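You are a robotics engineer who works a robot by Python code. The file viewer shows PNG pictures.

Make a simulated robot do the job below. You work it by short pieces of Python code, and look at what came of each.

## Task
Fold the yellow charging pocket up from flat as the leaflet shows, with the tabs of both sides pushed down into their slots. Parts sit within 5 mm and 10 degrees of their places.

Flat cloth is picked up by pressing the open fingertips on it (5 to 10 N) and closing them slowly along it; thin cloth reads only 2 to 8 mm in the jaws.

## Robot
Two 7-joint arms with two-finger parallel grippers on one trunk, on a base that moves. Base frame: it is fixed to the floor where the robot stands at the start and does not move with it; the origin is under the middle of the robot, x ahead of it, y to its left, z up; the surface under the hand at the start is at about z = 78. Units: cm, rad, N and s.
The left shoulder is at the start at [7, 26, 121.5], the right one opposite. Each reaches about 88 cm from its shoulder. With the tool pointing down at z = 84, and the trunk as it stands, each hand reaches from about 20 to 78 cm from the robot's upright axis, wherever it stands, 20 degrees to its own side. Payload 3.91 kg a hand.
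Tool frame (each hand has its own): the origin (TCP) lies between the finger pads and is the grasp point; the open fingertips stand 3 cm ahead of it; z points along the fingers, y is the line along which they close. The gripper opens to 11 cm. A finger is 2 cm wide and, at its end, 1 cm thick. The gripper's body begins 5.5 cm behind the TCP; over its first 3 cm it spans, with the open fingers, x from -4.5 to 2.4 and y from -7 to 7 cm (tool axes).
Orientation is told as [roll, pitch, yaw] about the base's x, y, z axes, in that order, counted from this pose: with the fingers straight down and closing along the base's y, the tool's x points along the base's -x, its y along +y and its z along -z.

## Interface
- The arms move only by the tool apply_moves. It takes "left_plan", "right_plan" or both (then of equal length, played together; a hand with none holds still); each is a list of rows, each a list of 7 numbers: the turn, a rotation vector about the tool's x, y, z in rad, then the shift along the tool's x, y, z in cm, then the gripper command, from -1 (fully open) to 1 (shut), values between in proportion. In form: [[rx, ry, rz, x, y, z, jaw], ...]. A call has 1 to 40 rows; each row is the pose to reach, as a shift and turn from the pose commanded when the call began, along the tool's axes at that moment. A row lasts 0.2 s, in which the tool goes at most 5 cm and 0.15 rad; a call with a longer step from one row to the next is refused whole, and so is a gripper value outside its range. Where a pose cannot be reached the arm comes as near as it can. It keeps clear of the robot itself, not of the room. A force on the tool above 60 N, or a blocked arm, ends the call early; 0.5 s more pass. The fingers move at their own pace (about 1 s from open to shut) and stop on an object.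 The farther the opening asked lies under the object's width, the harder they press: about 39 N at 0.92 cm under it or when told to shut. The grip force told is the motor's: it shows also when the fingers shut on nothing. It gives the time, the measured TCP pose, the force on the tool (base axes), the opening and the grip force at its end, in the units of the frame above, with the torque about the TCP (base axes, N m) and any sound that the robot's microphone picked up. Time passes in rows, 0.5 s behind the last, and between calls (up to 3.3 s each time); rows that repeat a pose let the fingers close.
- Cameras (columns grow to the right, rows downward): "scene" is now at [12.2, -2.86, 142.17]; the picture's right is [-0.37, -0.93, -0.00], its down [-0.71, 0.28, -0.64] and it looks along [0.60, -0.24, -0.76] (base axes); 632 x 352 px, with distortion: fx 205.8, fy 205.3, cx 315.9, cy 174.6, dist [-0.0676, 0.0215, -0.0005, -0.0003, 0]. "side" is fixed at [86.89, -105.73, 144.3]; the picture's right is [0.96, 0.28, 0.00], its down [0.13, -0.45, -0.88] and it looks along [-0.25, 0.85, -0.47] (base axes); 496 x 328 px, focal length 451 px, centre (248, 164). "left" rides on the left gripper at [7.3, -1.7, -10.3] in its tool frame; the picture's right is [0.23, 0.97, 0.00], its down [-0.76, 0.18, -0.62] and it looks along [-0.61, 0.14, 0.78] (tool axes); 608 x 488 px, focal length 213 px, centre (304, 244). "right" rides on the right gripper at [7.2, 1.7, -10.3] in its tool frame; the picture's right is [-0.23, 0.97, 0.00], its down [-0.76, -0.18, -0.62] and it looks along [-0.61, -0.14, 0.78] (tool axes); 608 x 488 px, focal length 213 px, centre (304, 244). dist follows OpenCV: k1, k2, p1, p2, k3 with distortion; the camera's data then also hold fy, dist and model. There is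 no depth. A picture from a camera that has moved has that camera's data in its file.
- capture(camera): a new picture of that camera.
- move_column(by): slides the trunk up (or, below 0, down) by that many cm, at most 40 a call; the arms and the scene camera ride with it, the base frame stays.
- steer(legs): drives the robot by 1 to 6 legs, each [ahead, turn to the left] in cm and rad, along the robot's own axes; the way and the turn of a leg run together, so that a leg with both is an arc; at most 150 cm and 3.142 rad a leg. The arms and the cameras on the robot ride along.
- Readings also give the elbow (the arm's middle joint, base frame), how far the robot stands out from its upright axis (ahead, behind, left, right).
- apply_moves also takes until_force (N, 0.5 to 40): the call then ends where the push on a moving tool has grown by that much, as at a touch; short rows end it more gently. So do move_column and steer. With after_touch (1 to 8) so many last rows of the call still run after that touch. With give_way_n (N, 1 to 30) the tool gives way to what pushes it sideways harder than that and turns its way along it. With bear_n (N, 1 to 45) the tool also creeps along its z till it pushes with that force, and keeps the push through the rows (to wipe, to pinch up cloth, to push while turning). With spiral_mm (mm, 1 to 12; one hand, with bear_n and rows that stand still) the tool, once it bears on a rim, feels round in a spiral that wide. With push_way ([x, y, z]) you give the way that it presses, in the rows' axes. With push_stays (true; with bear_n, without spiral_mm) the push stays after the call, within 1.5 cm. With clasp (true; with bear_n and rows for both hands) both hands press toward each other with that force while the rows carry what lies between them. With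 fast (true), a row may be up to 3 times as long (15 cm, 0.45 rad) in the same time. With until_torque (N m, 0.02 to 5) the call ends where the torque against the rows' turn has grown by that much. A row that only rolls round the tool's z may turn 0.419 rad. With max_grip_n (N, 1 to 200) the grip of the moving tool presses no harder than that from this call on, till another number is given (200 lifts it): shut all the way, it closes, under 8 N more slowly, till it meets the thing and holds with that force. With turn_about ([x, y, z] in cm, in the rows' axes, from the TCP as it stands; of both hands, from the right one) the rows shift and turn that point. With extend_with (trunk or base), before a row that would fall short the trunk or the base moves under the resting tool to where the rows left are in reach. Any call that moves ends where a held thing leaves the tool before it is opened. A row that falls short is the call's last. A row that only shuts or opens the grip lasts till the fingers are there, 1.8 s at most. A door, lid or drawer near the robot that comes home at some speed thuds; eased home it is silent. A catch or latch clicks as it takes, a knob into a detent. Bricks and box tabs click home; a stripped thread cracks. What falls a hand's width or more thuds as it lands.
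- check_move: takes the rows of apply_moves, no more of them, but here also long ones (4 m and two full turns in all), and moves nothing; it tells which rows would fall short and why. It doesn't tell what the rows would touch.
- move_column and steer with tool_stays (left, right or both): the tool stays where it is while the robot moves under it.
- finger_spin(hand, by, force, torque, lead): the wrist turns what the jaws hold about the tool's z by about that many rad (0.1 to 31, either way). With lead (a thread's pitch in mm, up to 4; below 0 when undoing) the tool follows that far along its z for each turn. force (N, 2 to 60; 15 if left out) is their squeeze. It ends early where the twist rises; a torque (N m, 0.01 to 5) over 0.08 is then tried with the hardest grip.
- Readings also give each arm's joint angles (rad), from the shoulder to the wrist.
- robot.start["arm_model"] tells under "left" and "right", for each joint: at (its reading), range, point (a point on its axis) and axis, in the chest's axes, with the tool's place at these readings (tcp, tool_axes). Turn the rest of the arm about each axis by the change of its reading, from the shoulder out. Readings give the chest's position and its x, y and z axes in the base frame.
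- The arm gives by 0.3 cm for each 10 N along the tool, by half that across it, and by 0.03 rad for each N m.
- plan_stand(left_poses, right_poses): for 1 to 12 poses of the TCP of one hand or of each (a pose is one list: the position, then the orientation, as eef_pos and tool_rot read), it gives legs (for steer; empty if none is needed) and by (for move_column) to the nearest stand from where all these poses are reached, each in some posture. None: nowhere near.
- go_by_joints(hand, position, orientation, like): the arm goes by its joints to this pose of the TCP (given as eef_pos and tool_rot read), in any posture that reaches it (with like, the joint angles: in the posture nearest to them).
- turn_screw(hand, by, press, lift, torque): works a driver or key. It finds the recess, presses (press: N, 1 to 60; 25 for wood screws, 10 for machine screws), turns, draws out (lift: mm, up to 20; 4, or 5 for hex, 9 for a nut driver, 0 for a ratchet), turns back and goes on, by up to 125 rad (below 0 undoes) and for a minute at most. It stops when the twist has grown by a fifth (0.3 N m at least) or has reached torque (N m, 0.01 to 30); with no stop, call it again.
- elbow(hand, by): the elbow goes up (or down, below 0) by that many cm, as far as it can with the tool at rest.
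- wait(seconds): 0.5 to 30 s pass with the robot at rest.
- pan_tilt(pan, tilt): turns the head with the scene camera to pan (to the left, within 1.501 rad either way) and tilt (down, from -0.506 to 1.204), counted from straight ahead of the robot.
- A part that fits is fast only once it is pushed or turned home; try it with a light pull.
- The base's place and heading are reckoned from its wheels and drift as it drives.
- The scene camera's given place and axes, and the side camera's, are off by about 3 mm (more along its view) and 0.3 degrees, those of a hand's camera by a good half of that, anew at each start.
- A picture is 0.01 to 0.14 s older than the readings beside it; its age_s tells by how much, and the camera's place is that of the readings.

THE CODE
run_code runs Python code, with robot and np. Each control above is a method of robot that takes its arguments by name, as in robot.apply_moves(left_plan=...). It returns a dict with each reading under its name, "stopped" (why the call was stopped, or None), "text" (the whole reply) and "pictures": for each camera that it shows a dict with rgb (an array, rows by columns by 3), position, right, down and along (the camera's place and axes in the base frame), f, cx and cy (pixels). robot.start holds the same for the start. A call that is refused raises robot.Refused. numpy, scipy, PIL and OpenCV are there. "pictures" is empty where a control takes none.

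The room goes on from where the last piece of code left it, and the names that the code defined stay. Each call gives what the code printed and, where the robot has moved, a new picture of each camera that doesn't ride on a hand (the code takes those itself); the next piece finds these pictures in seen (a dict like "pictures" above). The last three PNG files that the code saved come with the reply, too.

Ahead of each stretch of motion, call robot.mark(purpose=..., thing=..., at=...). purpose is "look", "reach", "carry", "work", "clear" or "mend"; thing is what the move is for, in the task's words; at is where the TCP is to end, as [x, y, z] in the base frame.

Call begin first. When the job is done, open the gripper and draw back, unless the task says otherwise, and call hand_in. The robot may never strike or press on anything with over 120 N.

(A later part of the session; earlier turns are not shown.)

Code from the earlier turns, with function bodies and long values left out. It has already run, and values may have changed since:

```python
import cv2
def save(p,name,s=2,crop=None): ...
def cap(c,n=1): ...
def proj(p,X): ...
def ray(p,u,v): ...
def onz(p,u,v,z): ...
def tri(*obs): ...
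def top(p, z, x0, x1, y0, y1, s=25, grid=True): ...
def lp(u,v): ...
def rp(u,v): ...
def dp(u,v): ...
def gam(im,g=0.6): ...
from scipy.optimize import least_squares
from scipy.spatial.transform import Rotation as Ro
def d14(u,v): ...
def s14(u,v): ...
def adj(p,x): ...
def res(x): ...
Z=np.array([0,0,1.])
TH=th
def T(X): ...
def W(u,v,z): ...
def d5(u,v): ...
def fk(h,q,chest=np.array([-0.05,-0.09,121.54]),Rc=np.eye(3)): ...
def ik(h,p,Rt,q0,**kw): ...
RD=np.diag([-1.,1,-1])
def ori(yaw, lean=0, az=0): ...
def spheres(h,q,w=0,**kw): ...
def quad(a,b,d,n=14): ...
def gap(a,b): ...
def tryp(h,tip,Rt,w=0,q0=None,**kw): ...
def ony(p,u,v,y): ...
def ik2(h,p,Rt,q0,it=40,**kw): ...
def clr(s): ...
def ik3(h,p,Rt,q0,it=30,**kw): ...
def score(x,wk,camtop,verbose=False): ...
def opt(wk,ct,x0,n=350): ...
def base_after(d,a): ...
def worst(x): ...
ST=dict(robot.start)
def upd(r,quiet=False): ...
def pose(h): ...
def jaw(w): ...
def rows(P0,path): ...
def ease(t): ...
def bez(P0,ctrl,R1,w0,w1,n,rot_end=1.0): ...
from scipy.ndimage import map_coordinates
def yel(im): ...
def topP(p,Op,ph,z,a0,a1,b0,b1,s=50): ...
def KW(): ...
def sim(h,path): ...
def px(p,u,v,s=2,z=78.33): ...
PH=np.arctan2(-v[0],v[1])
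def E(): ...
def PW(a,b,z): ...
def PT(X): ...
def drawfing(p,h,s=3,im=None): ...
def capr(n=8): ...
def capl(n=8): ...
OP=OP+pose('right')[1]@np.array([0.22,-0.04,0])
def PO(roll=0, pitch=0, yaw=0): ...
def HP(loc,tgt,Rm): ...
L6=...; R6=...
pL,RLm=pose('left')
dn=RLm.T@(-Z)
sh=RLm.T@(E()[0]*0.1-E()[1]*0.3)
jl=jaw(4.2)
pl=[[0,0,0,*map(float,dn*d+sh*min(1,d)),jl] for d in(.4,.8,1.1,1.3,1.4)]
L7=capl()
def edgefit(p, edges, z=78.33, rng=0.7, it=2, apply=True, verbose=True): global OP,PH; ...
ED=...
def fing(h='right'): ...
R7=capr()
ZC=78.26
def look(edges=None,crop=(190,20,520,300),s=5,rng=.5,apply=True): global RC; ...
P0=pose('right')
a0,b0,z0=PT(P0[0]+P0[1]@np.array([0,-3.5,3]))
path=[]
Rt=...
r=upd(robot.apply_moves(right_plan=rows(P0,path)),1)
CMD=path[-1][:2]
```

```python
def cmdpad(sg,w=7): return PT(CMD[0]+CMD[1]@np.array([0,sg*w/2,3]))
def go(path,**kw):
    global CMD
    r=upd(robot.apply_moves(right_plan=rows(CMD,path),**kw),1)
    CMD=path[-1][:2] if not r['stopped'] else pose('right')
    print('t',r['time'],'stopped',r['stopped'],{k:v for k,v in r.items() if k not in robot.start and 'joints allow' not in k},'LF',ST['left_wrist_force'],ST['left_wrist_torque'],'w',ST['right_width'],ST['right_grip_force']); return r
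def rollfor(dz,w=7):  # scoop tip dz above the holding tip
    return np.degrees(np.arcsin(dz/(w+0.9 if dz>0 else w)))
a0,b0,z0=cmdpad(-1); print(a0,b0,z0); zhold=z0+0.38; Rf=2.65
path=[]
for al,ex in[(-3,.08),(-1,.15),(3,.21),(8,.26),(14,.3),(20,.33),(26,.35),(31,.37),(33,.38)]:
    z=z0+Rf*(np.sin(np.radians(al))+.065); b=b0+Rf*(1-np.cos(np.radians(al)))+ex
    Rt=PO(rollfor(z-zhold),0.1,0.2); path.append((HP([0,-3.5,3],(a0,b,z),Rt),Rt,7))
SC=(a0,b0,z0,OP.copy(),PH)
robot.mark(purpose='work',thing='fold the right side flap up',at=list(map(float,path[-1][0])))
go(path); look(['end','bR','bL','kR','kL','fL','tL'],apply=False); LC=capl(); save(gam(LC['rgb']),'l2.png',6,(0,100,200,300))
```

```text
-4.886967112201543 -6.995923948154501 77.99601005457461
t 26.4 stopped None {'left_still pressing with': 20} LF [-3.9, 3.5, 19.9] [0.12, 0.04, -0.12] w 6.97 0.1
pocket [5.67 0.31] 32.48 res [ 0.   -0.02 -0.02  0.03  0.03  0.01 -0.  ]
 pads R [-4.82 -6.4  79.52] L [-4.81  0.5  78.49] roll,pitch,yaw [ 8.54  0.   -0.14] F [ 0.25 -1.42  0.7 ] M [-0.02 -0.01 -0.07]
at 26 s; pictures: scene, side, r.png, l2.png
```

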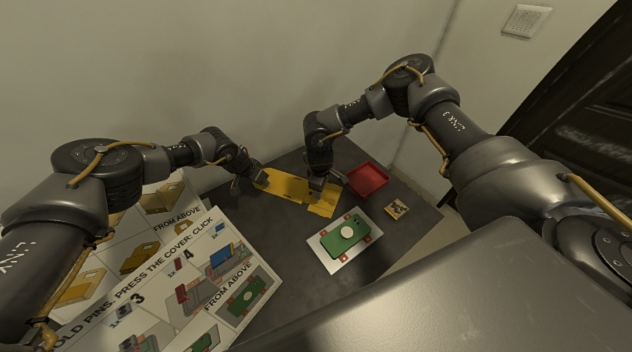

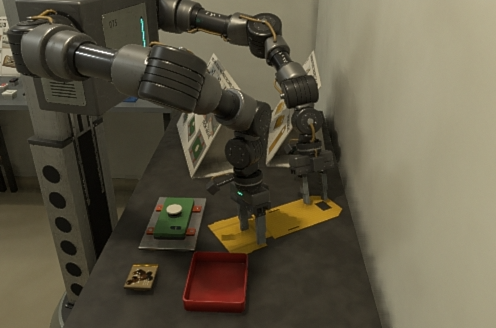

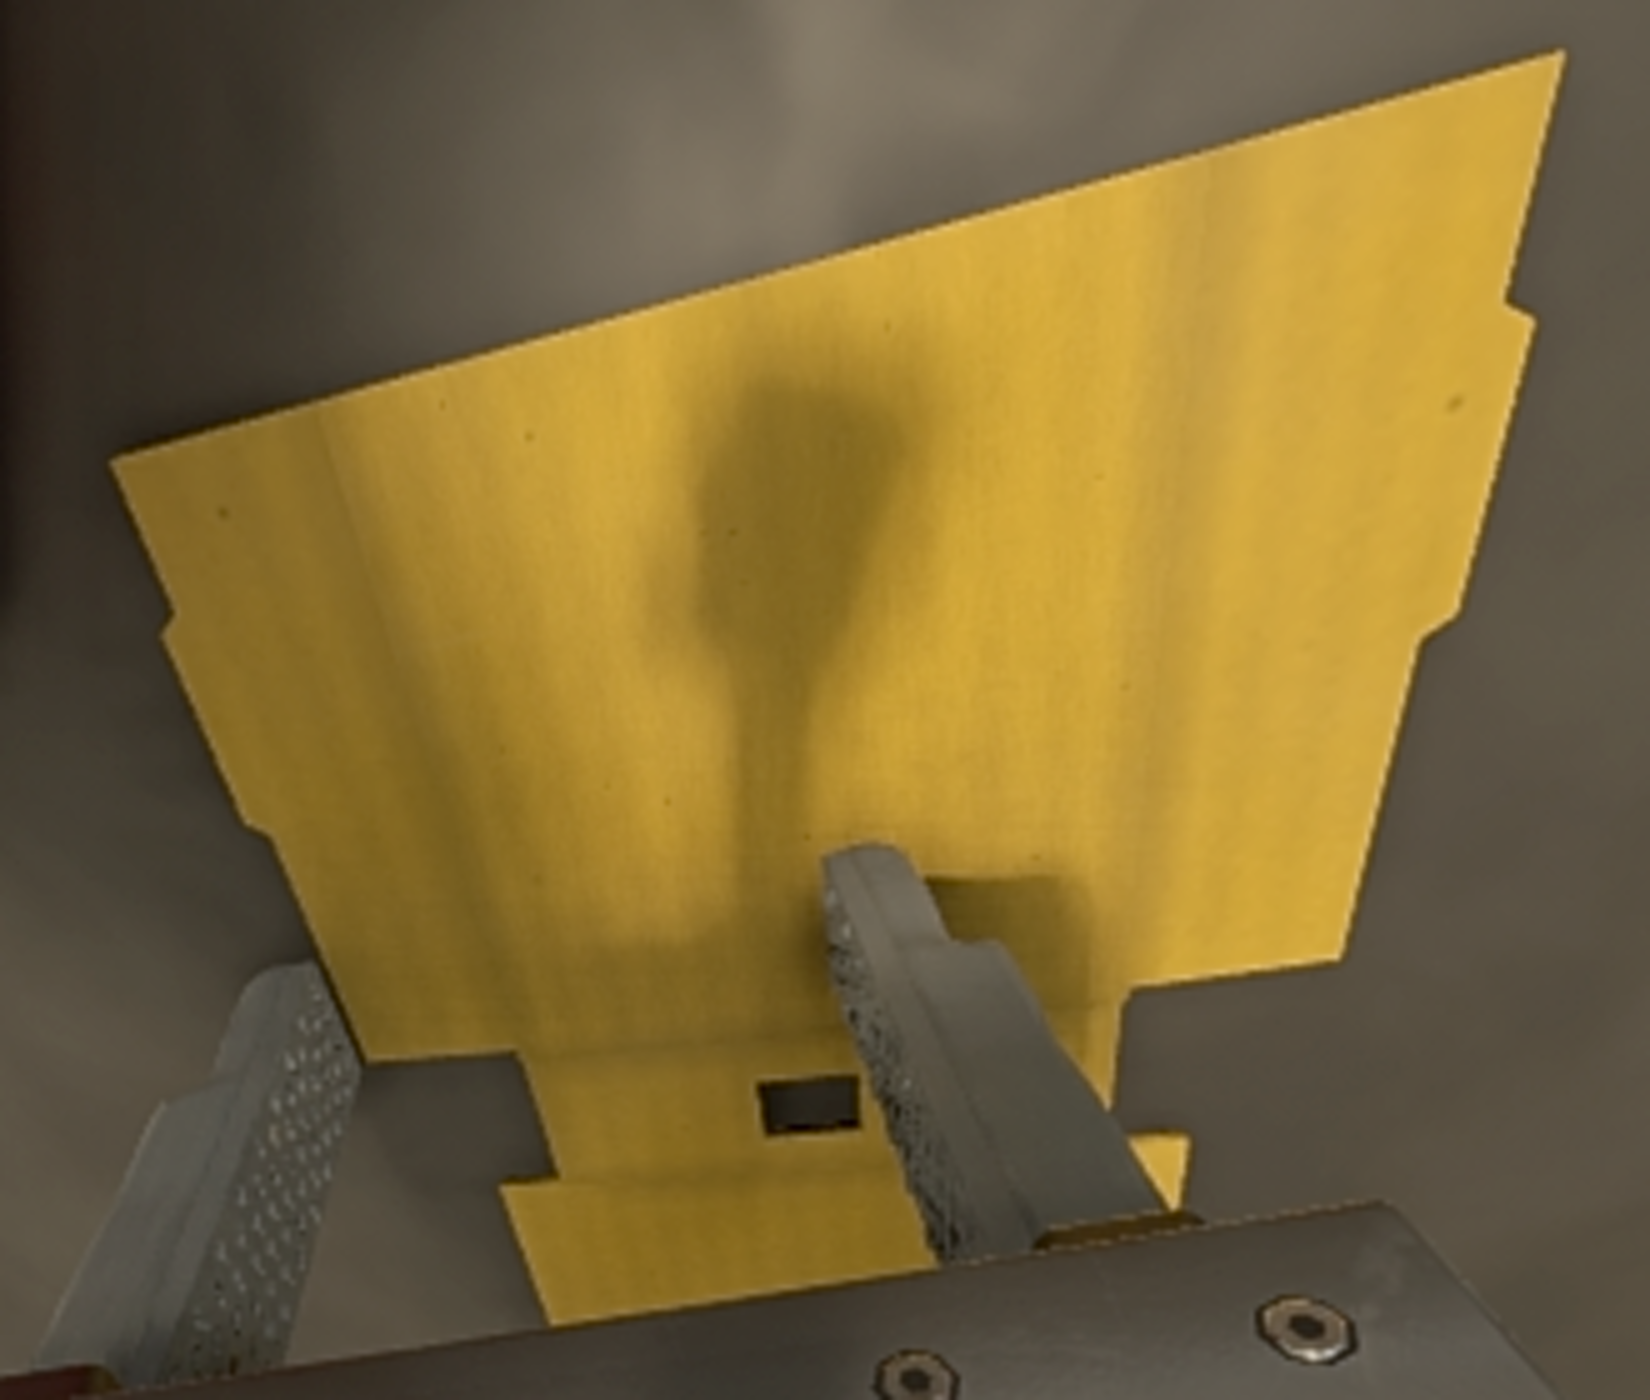

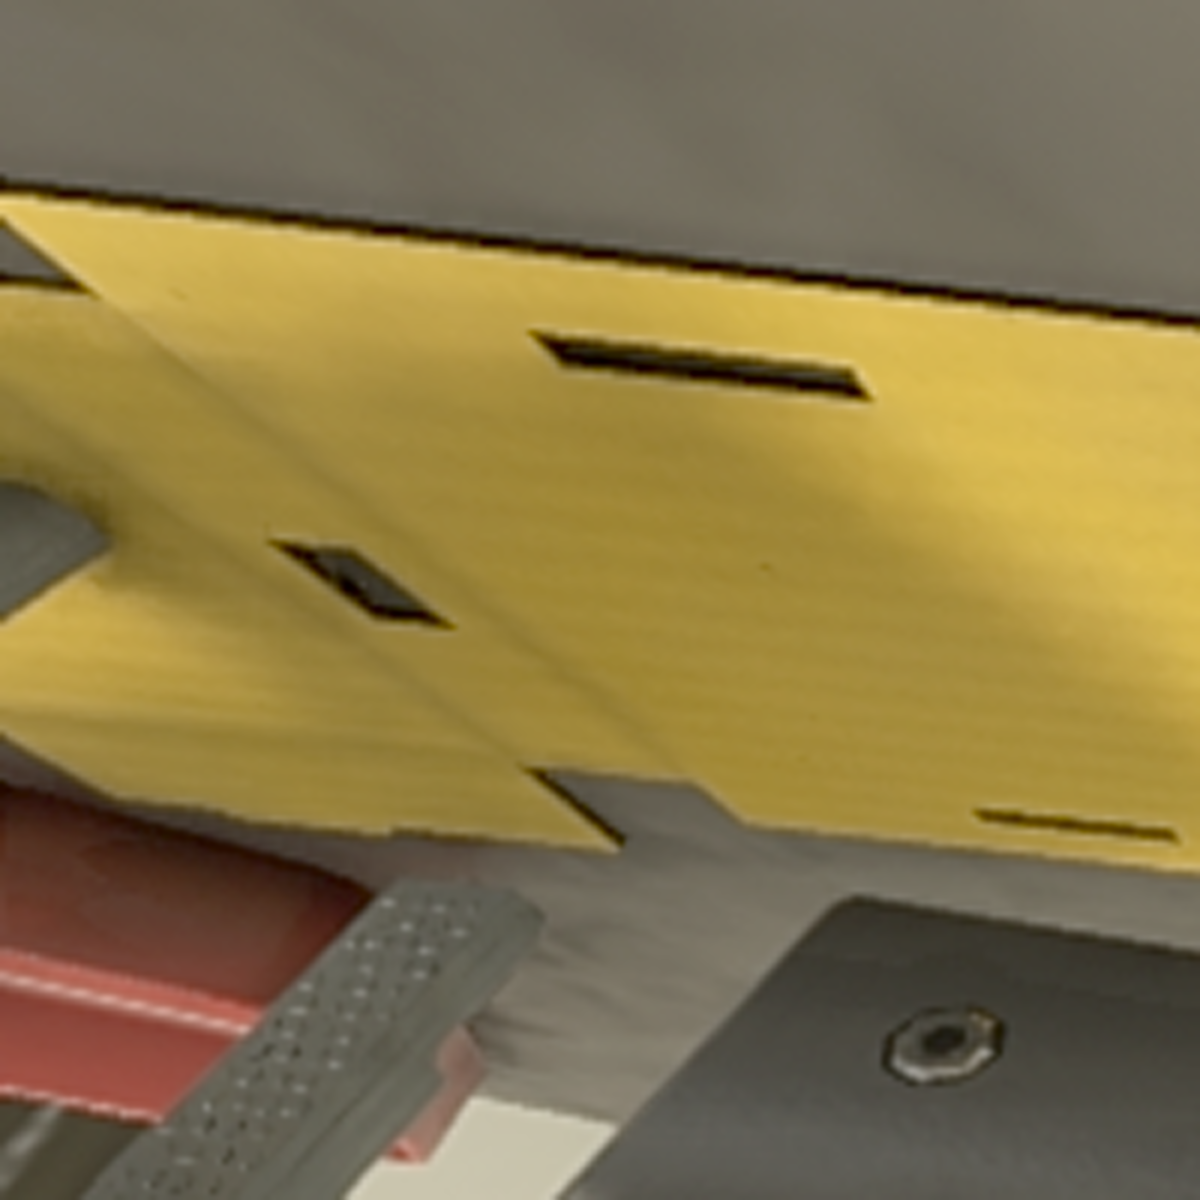

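```python
edgefit(RC,list(ED.values()),z=ZC,rng=.4)
CMD=pose('right')
path=[]
for b,z,ro in[(-6.75,79.35,6.5),(-7.2,78.9,3),(-7.5,78.45,-.7),(-7.5,78.12,-2.3),(-7.35,78.02,-2.4),(-7.15,78.0,-2.3),(-6.95,78.0,-2.2),(-6.85,77.98,-2.0)]:
    Rt=PO(ro); path.append((HP([0,-3.5,3],(-5.1,b,z),Rt),Rt,7))
robot.mark(purpose='mend',thing='edge of the right side flap',at=list(map(float,path[-1][0])))
go(path); look(list(ED))
```

```text
pocket [5.67 0.31] 32.69 res [ 0.03  0.04  0.03  0.04  0.   -0.03 -0.01  0.03  0.03]
t 28.1 stopped None {'left_still pressing with': 20} LF [-4.7, 3.1, 19.7] [0.13, 0.06, -0.09] w 6.98 0.0
pocket [5.7  0.45] 32.64 res [ 0.09  0.09  0.07  0.08 -0.    0.03  0.01  0.08  0.09]
 pads R [-5.22 -7.03 78.04] L [-5.22 -0.06 78.3 ] roll,pitch,yaw [-2.18 -0.06 -0.  ] F [-0.13 -3.04  4.4 ] M [-0.04 -0.01  0.01]
at 28 s; pictures: scene, side, r.png
```

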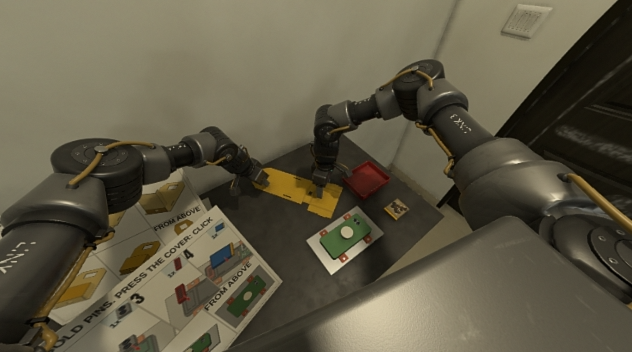

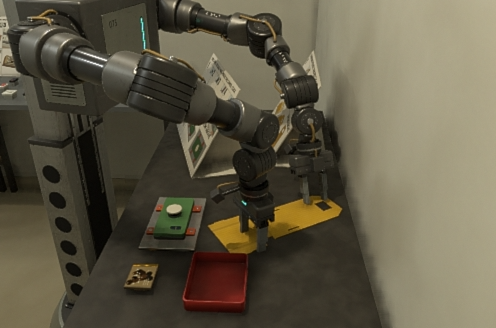

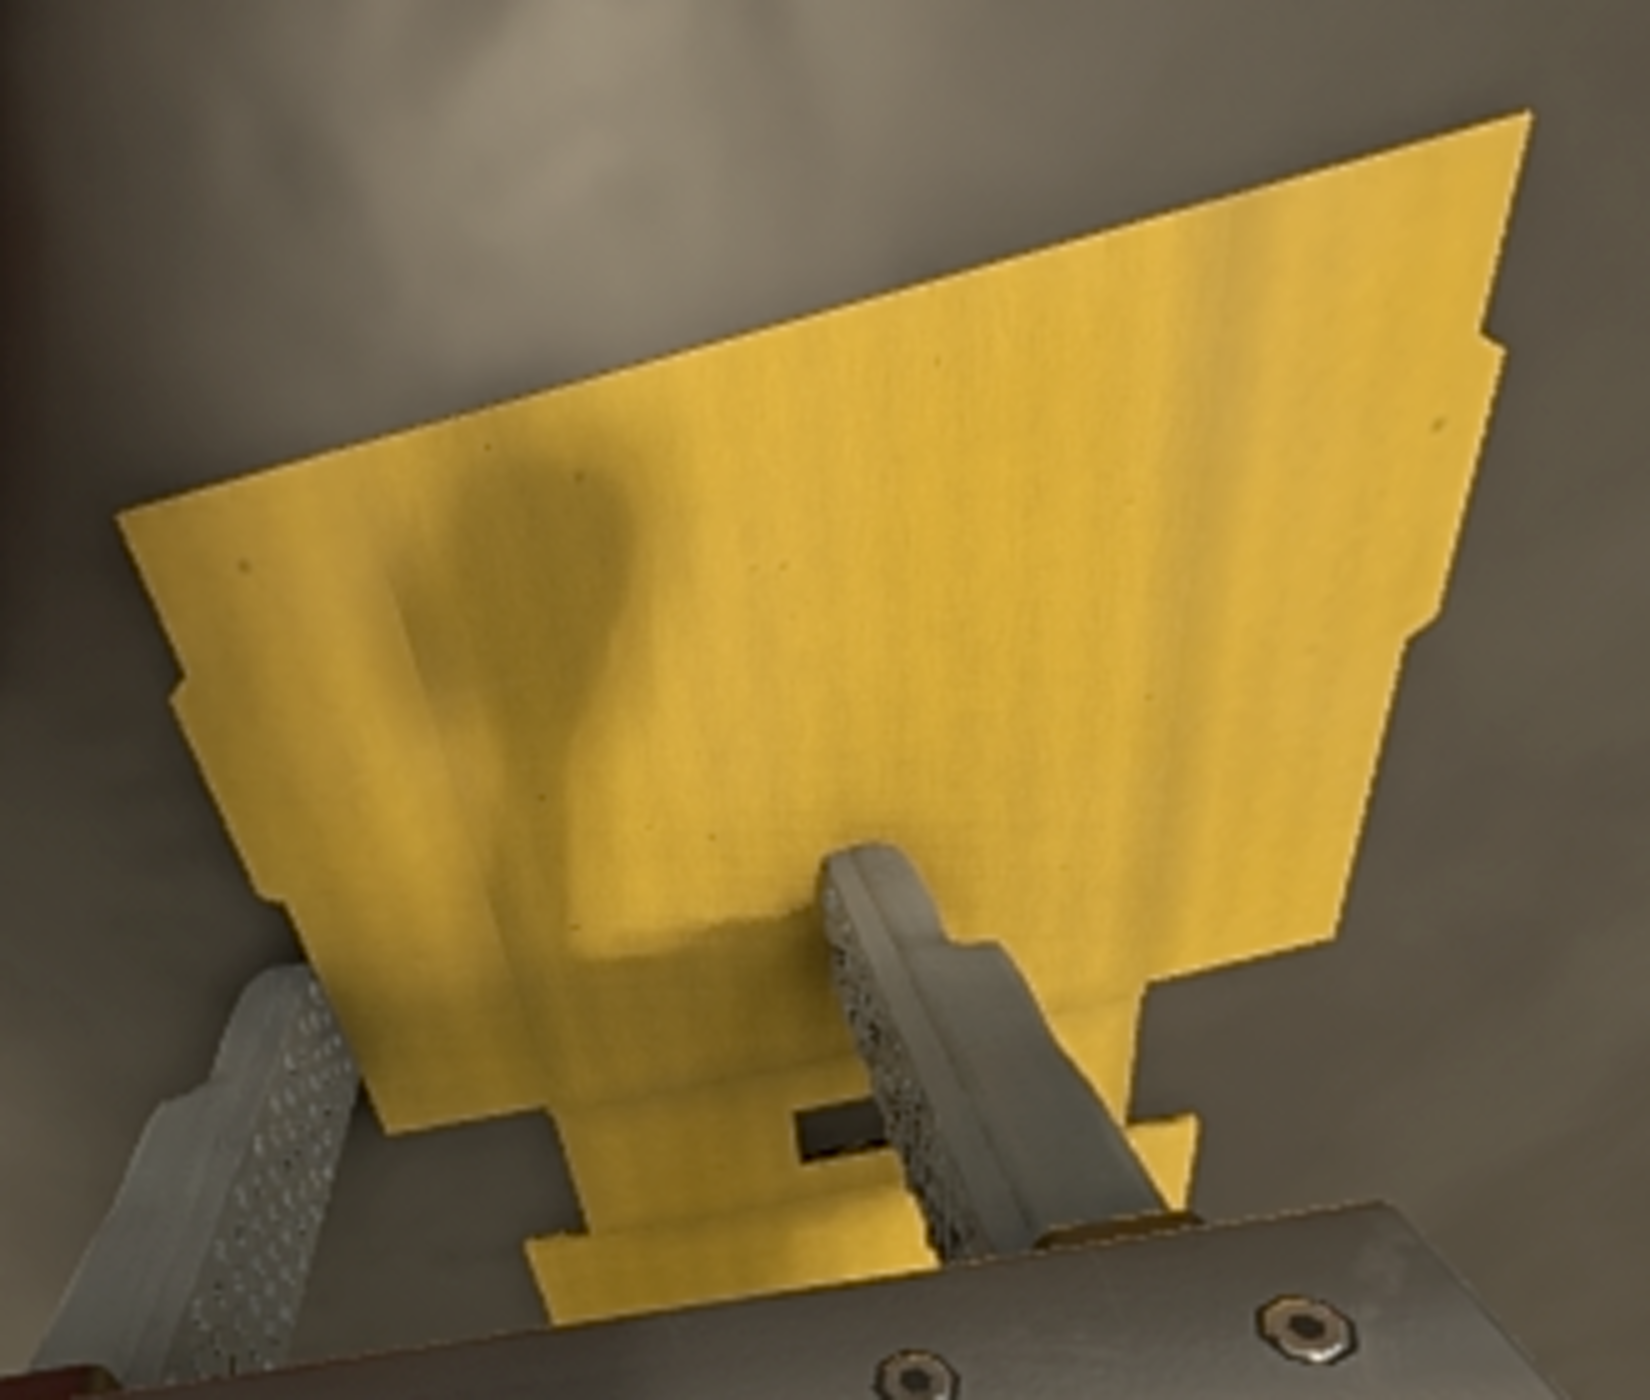

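```python
a0,b0,z0=cmdpad(-1); print(a0,b0,z0)
path=[]
for db,dz,ro,w in[(.03,-.13,-1.5,7),(.06,-.27,-1.0,7),(.09,-.27,-1.0,6.3),(.11,-.27,-1.0,6.3),(.12,-.27,-1.0,6.3)]:
    Rt=PO(ro); path.append((HP([0,-3.5,3],(a0,b0+db,z0+dz),Rt),Rt,w))
robot.mark(purpose='work',thing='fold the right side flap up',at=list(map(float,path[-1][0])))
go(path,max_grip_n=6); look(list(ED))
```

```text
-5.195339671040308 -6.959854956684232 77.98
t 33.9 stopped None {'left_still pressing with': 20} LF [-3.9, 4.4, 21.3] [0.07, 0.06, -0.29] w 6.91 7.4
pocket [5.69 0.38] 32.46 res [ 0.12  0.14  0.11  0.11 -0.    0.03  0.02  0.09  0.09]
 pads R [-5.18 -6.9  78.09] L [-5.19  0.01 78.23] roll,pitch,yaw [-1.2   0.11  0.06] F [-2.99 -9.42 13.1 ] M [0.32 0.03 0.  ]
at 34 s; pictures: scene, side, r.png
```

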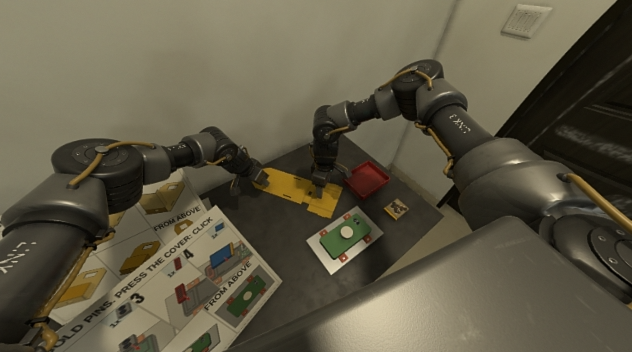

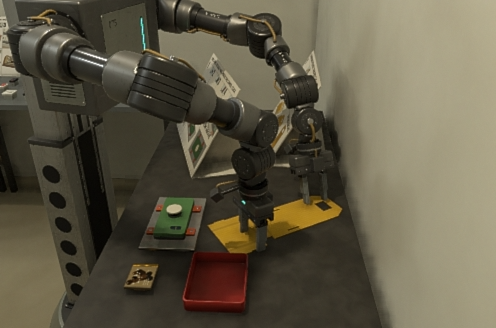

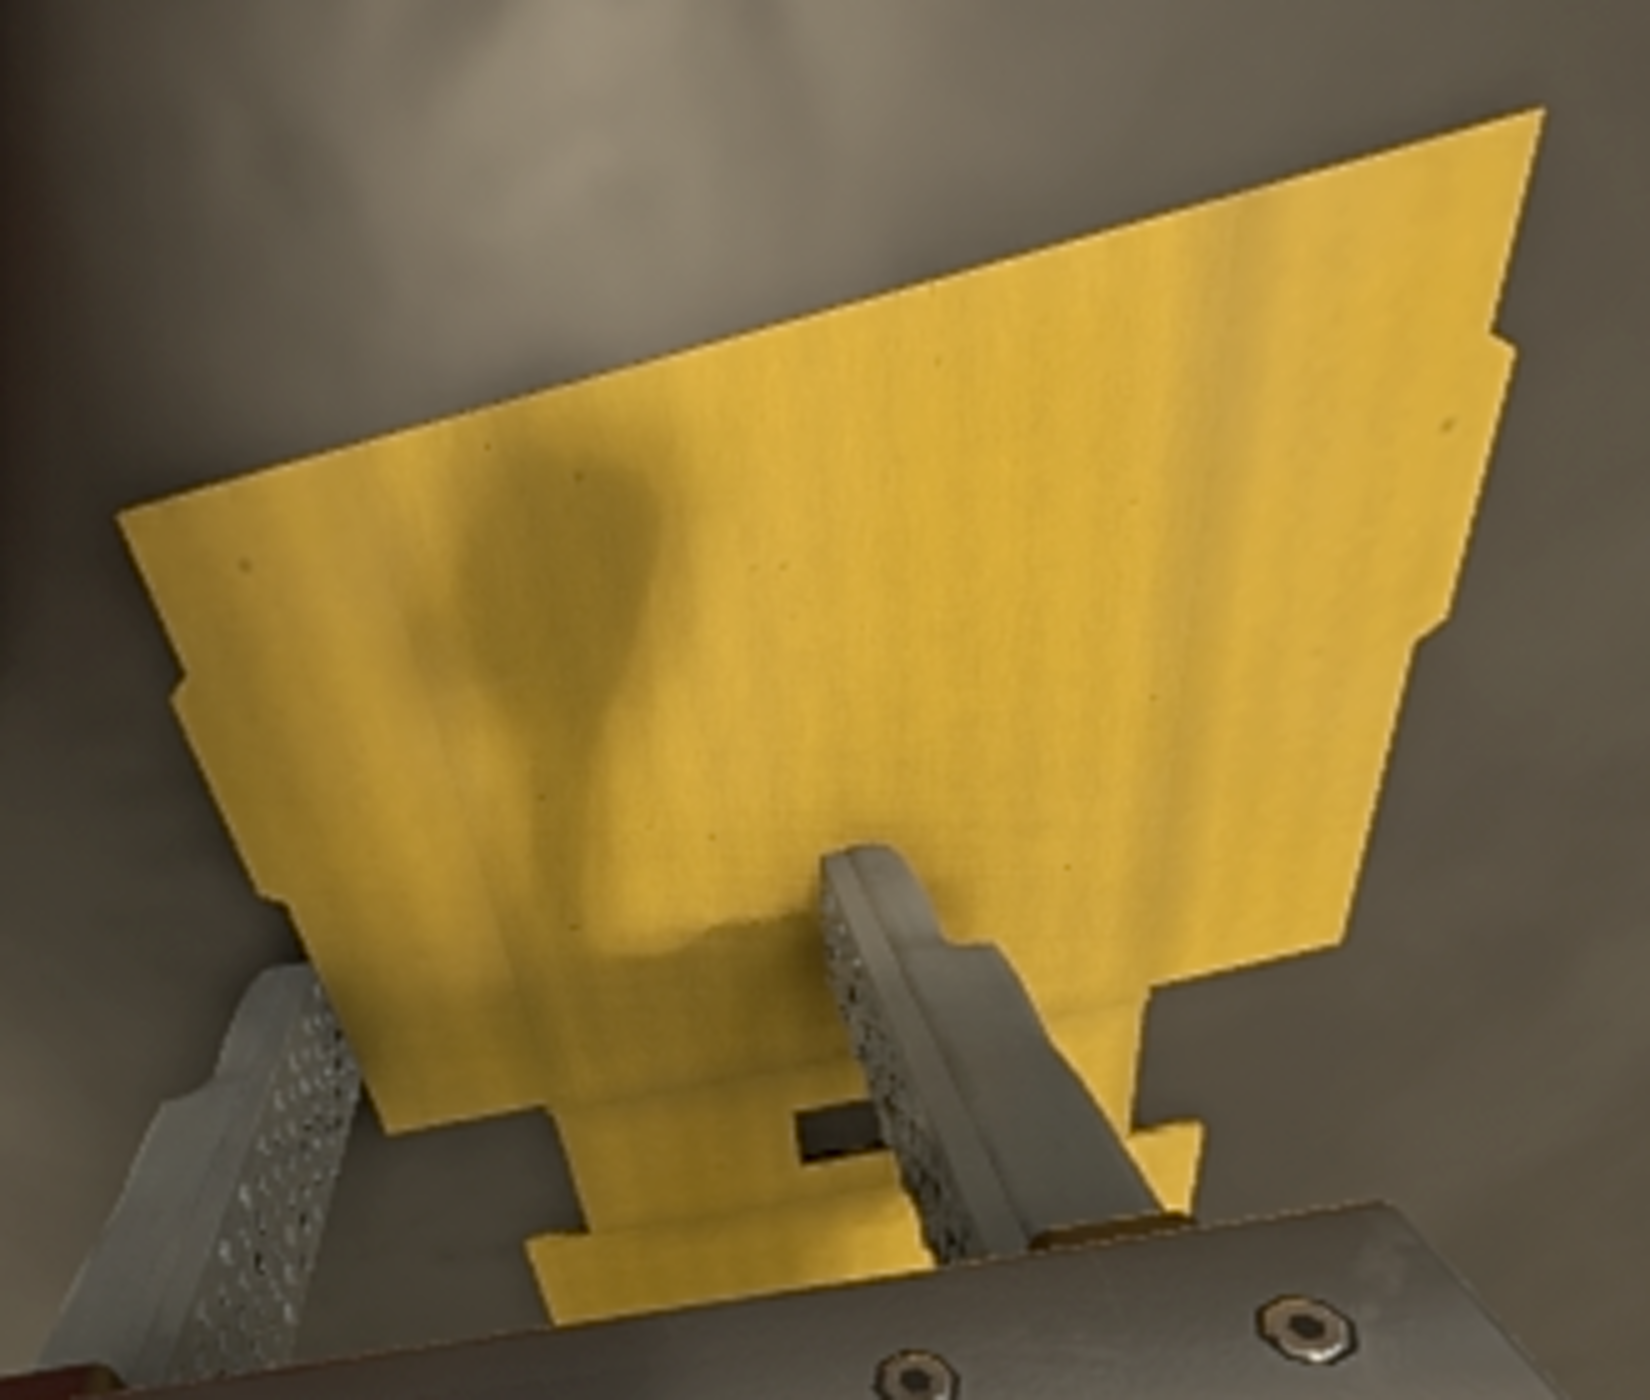

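```python
def flapang(p,sg,along=(-11.5,-10.6),Rr=2.65,hb=4.5):
    pass
H=PT(CMD[0]+CMD[1]@np.array([0,4.1,3])); print(H)
path=[]
for i in range(1,8):
    t=ease(i/7); Rt=PO(-1+8.5*t); path.append((HP([0,4.1,3],(H[0],H[1]+.05*t,H[2]),Rt),Rt,6.3))
robot.mark(purpose='work',thing='fold the right side flap up',at=list(map(float,path[-1][0])))
go(path); look(['end','bR','bL','kR','kL','fL','tL']); LC=capl(); save(gam(LC['rgb']),'l2.png',6,(0,100,200,300))
```

```text
[-5.15  0.8  77.84]
t 36.0 stopped None {'left_still pressing with': 20} LF [-3.4, 1.8, 21.6] [0.07, 0.03, -0.23] w 6.73 5.8
pocket [5.6  0.36] 31.57 res [-0.    0.04  0.01  0.07  0.1   0.03 -0.  ]
 pads R [-5.04 -6.8  79.13] L [-5.13 -0.12 78.28] roll,pitch,yaw [ 7.22 -0.    0.72] F [-0.36 -4.74 11.6 ] M [0.33 0.03 0.03]
at 36 s; pictures: scene, side, r.png, l2.png
```

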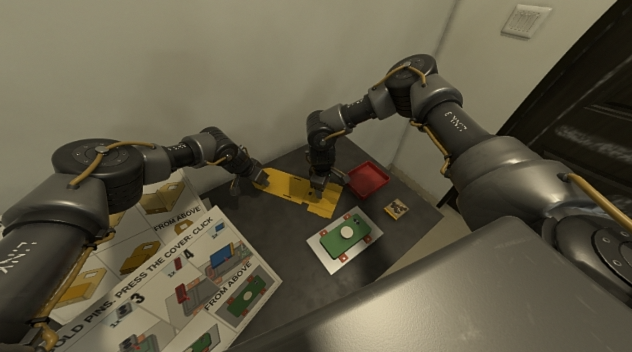

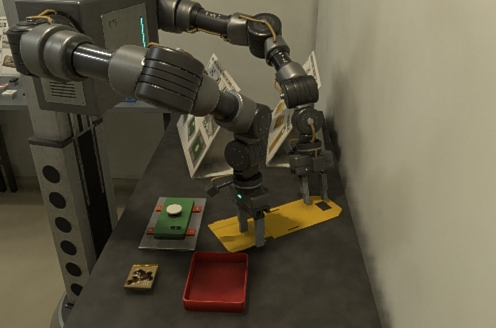

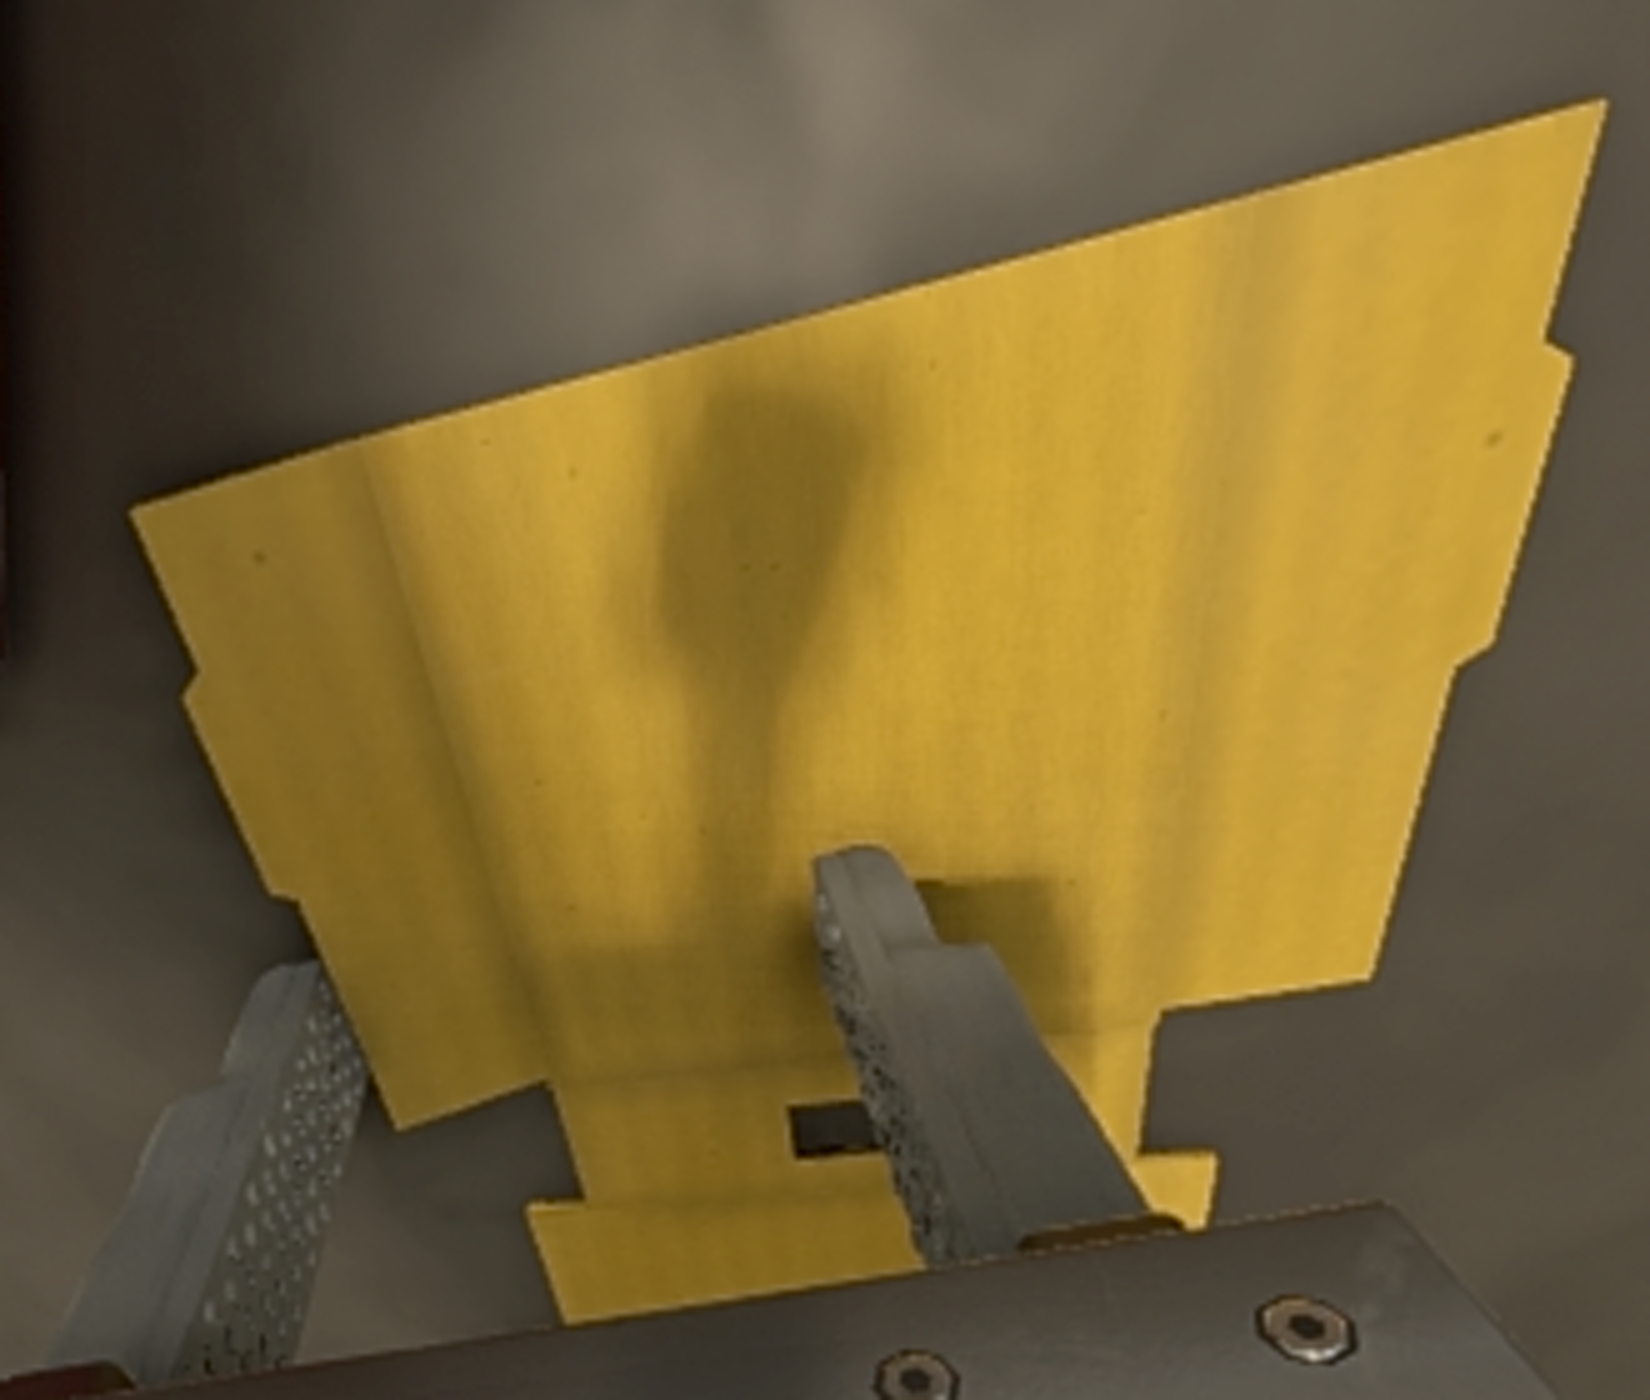

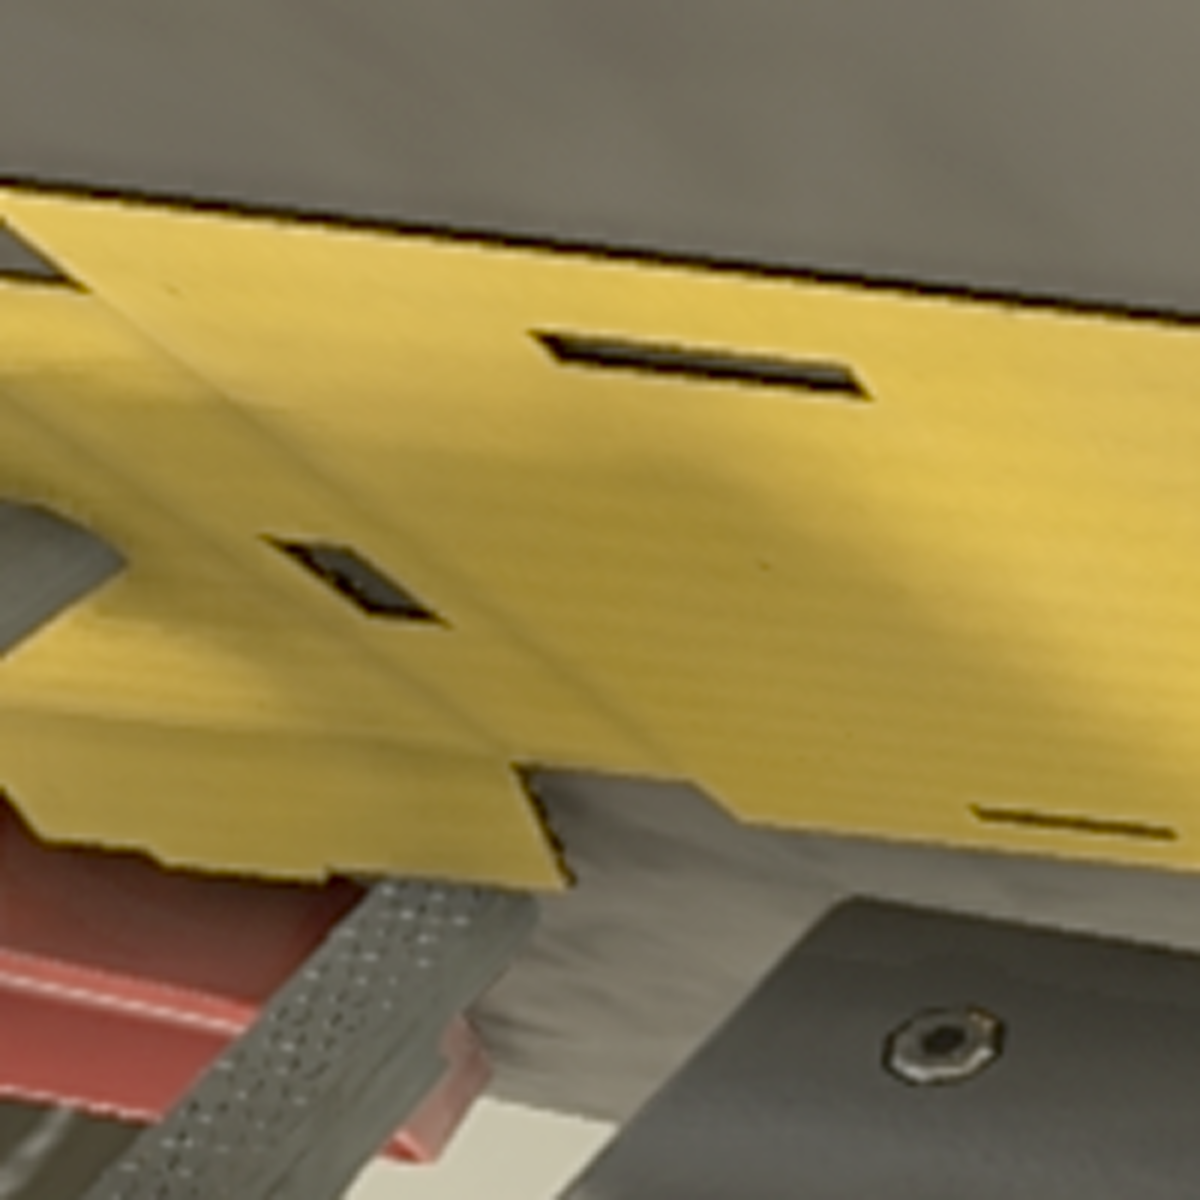

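```python
def flapkin(th_,Hb):
    Eb=4.5+2.6*np.cos(np.radians(th_))+Hb; Ez=2.6*np.sin(np.radians(th_))-.07
    ro=min(np.degrees(np.arctan2(Ez,Eb)),20.5); return ro,Eb*np.cos(np.radians(ro))+Ez*np.sin(np.radians(ro))-.73
H=PT(CMD[0]+CMD[1]@np.array([0,6.73/2+.65,3])); print(H, flapkin(23,.5))
yaw0=Ro.from_matrix(Ro.from_euler('z',-PH).as_matrix()@CMD[1]@RD).as_euler('xyz',degrees=True)[2]
path=[]
for th_,wc in[(26,6.3),(31,5.95),(37,5.95),(43,5.95),(49,5.6),(55,5.6),(61,5.25),(67,5.25),(73,4.9),(79,4.9),(85,4.55),(91,4.55),(95,4.55),(97,4.55)]:
    ro,w=flapkin(th_,.5); Rt=PO(ro,0,yaw0); path.append((HP([0,w/2+.65,3],(H[0],H[1],H[2]+.05*(ro-7)/13),Rt),Rt,wc)); print(round(ro,1),round(w,2),end='; ')
robot.mark(purpose='work',thing='fold the right side flap up',at=list(map(float,path[-1][0])))
go(path); look(['end','bR','bL','kR','kL','fL','tL'],crop=(190,20,590,300),s=4,apply=False); LC=capl(); save(gam(LC['rgb']),'l2.png',6,(0,100,200,300))
```

```text
[-5.08  0.65 77.85] (np.float64(7.290817898955392), np.float64(6.723576326770482))
8.3 6.68; 10.0 6.61; 11.9 6.5; 13.9 6.38; 15.8 6.24; 17.6 6.08; 19.4 5.91; 20.5 5.72; 20.5 5.51; 20.5 5.29; 20.5 5.05; 20.5 4.8; 20.5 4.62; 20.5 4.54; t 39.0 stopped None {'left_still pressing with': 20} LF [-1.1, 2.6, 21.6] [0.03, 0.04, -0.2] w 4.52 0.1
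pocket [5.61 0.41] 31.56 res [-0.    0.01  0.03  0.05 -0.27  0.04 -0.01]
 pads R [-5.02 -4.32 80.07] L [-5.08 -0.08 78.5 ] roll,pitch,yaw [20.34  0.34  0.67] F [-0.57 -4.1  12.4 ] M [0.07 0.01 0.02]
at 39 s; pictures: scene, side, r.png, l2.png
```

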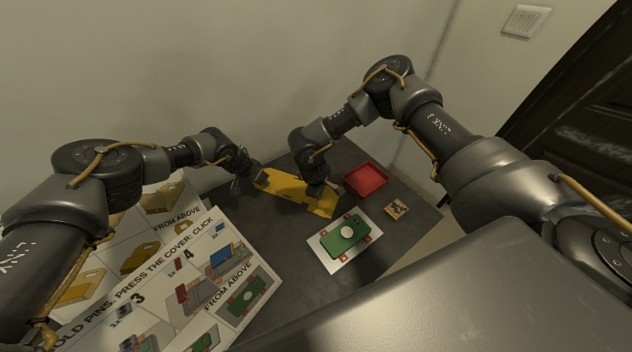

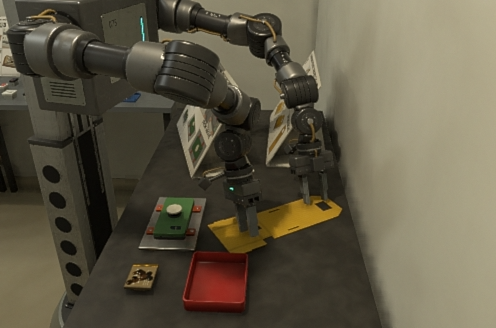

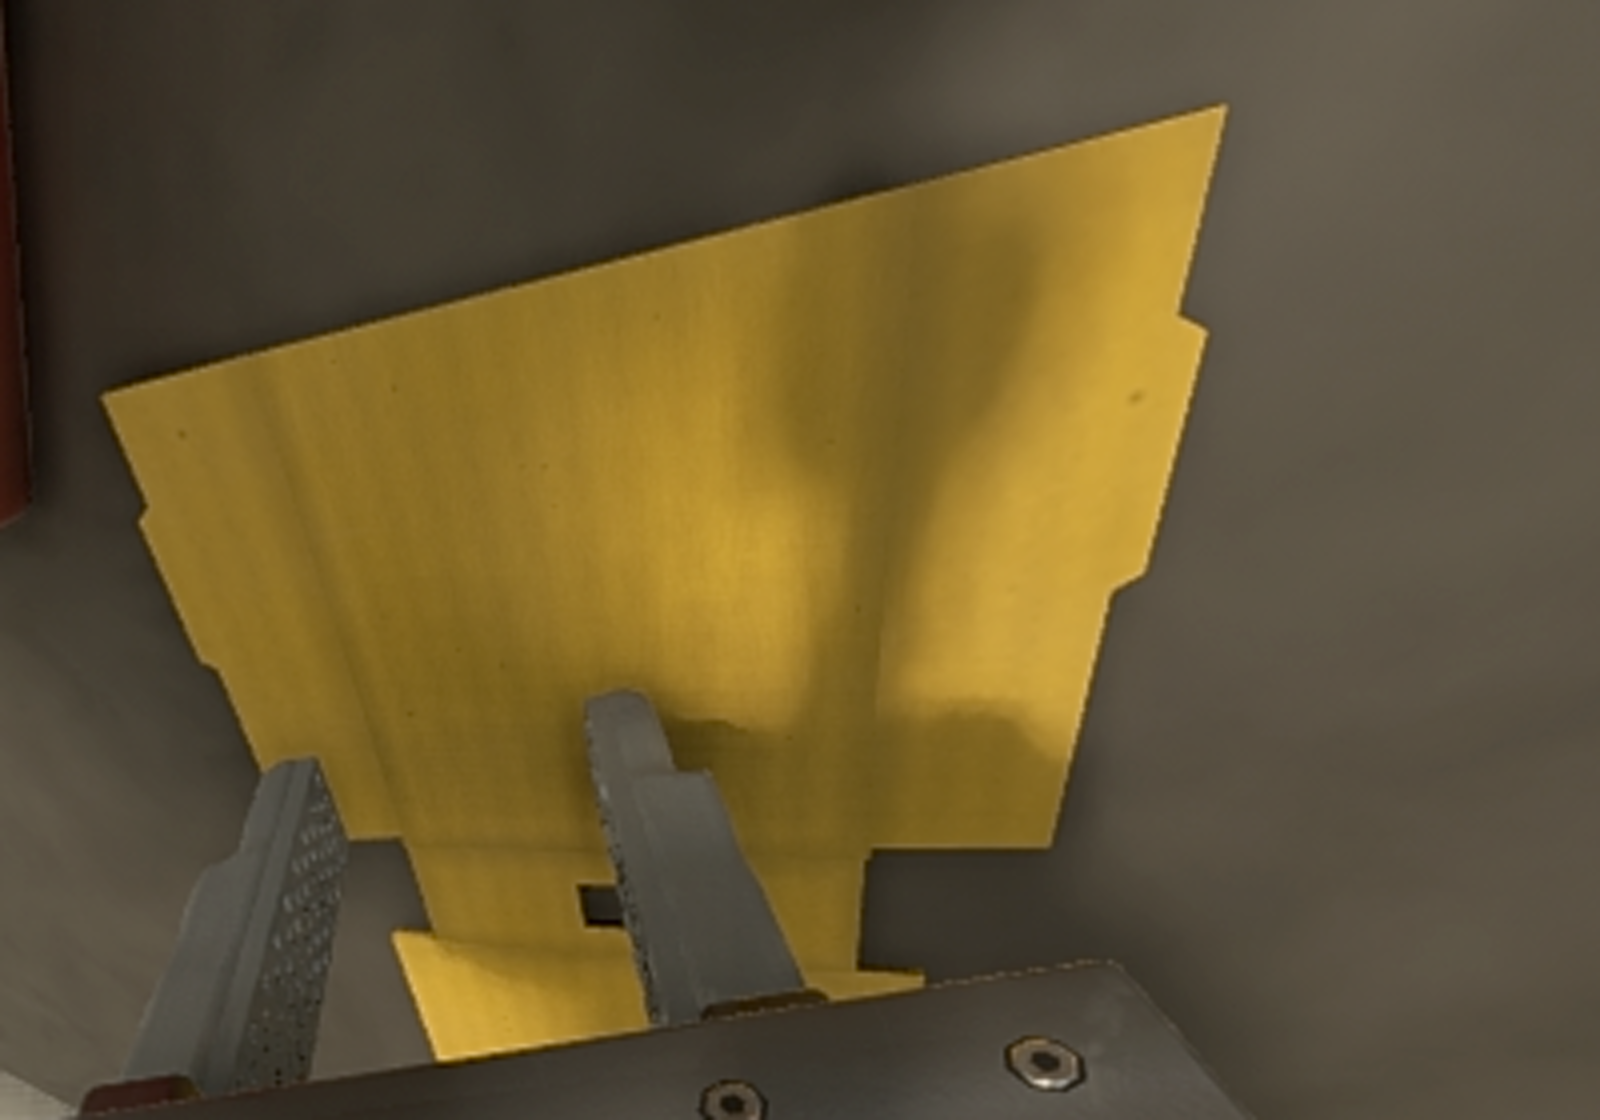

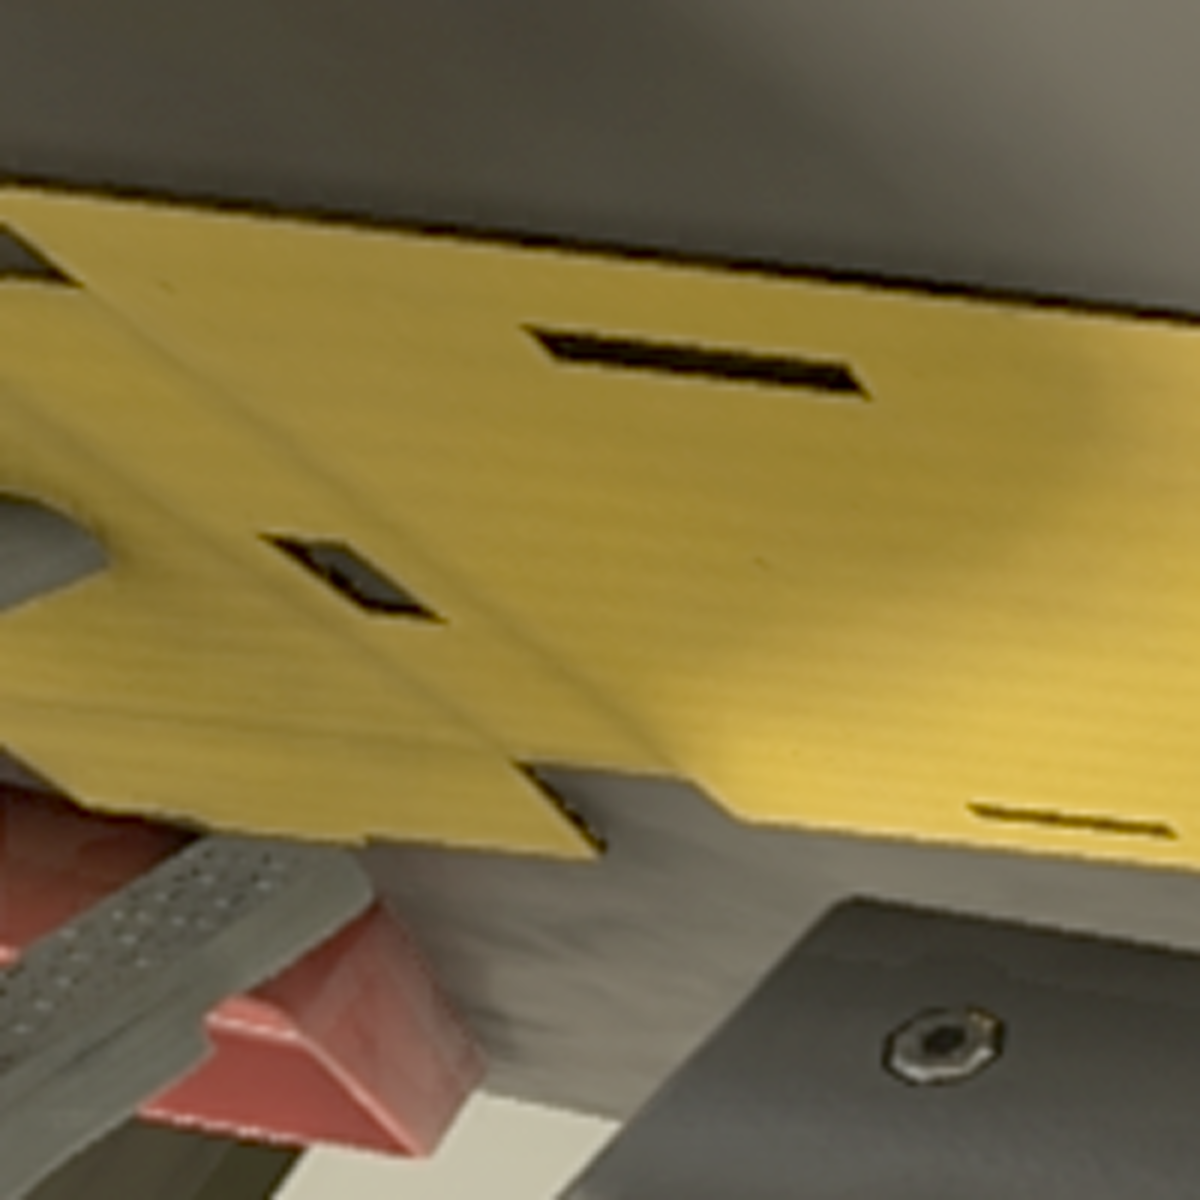

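```python
def lang(p,uvh,uvc,s=6,org=(0,100),sg=-1,Rr=2.62):
    f=lambda uv:np.array([org[0]+(uv[0]+.5)/s-.5,org[1]+(uv[1]+.5)/s-.5])
    off=f(uvh)-proj(p,PW(-2.88,sg*4.55,ZC)); an=np.arange(-5,140,.5)
    d=[np.linalg.norm(proj(p,PW(-3.05,sg*(4.55+Rr*np.cos(np.radians(a))),ZC+Rr*np.sin(np.radians(a))))+off-f(uvc)) for a in an]
    return an[np.argmin(d)],round(min(d),2),off
print(lang(LC,(522,767),(618,851)),lang(LC,(512,766),(560,890)),lang(LC,(512,762),(596,858)))
save(gam(LC['rgb']),'l2.png',14,(0,170,120,270))
```

```text
(np.float64(4.0), np.float64(0.87), array([ 0.19, -3.23])) (np.float64(28.5), np.float64(1.48), array([-1.47, -3.39])) (np.float64(10.5), np.float64(1.16), array([-1.47, -4.06]))
at 39 s; pictures: l2.png
```

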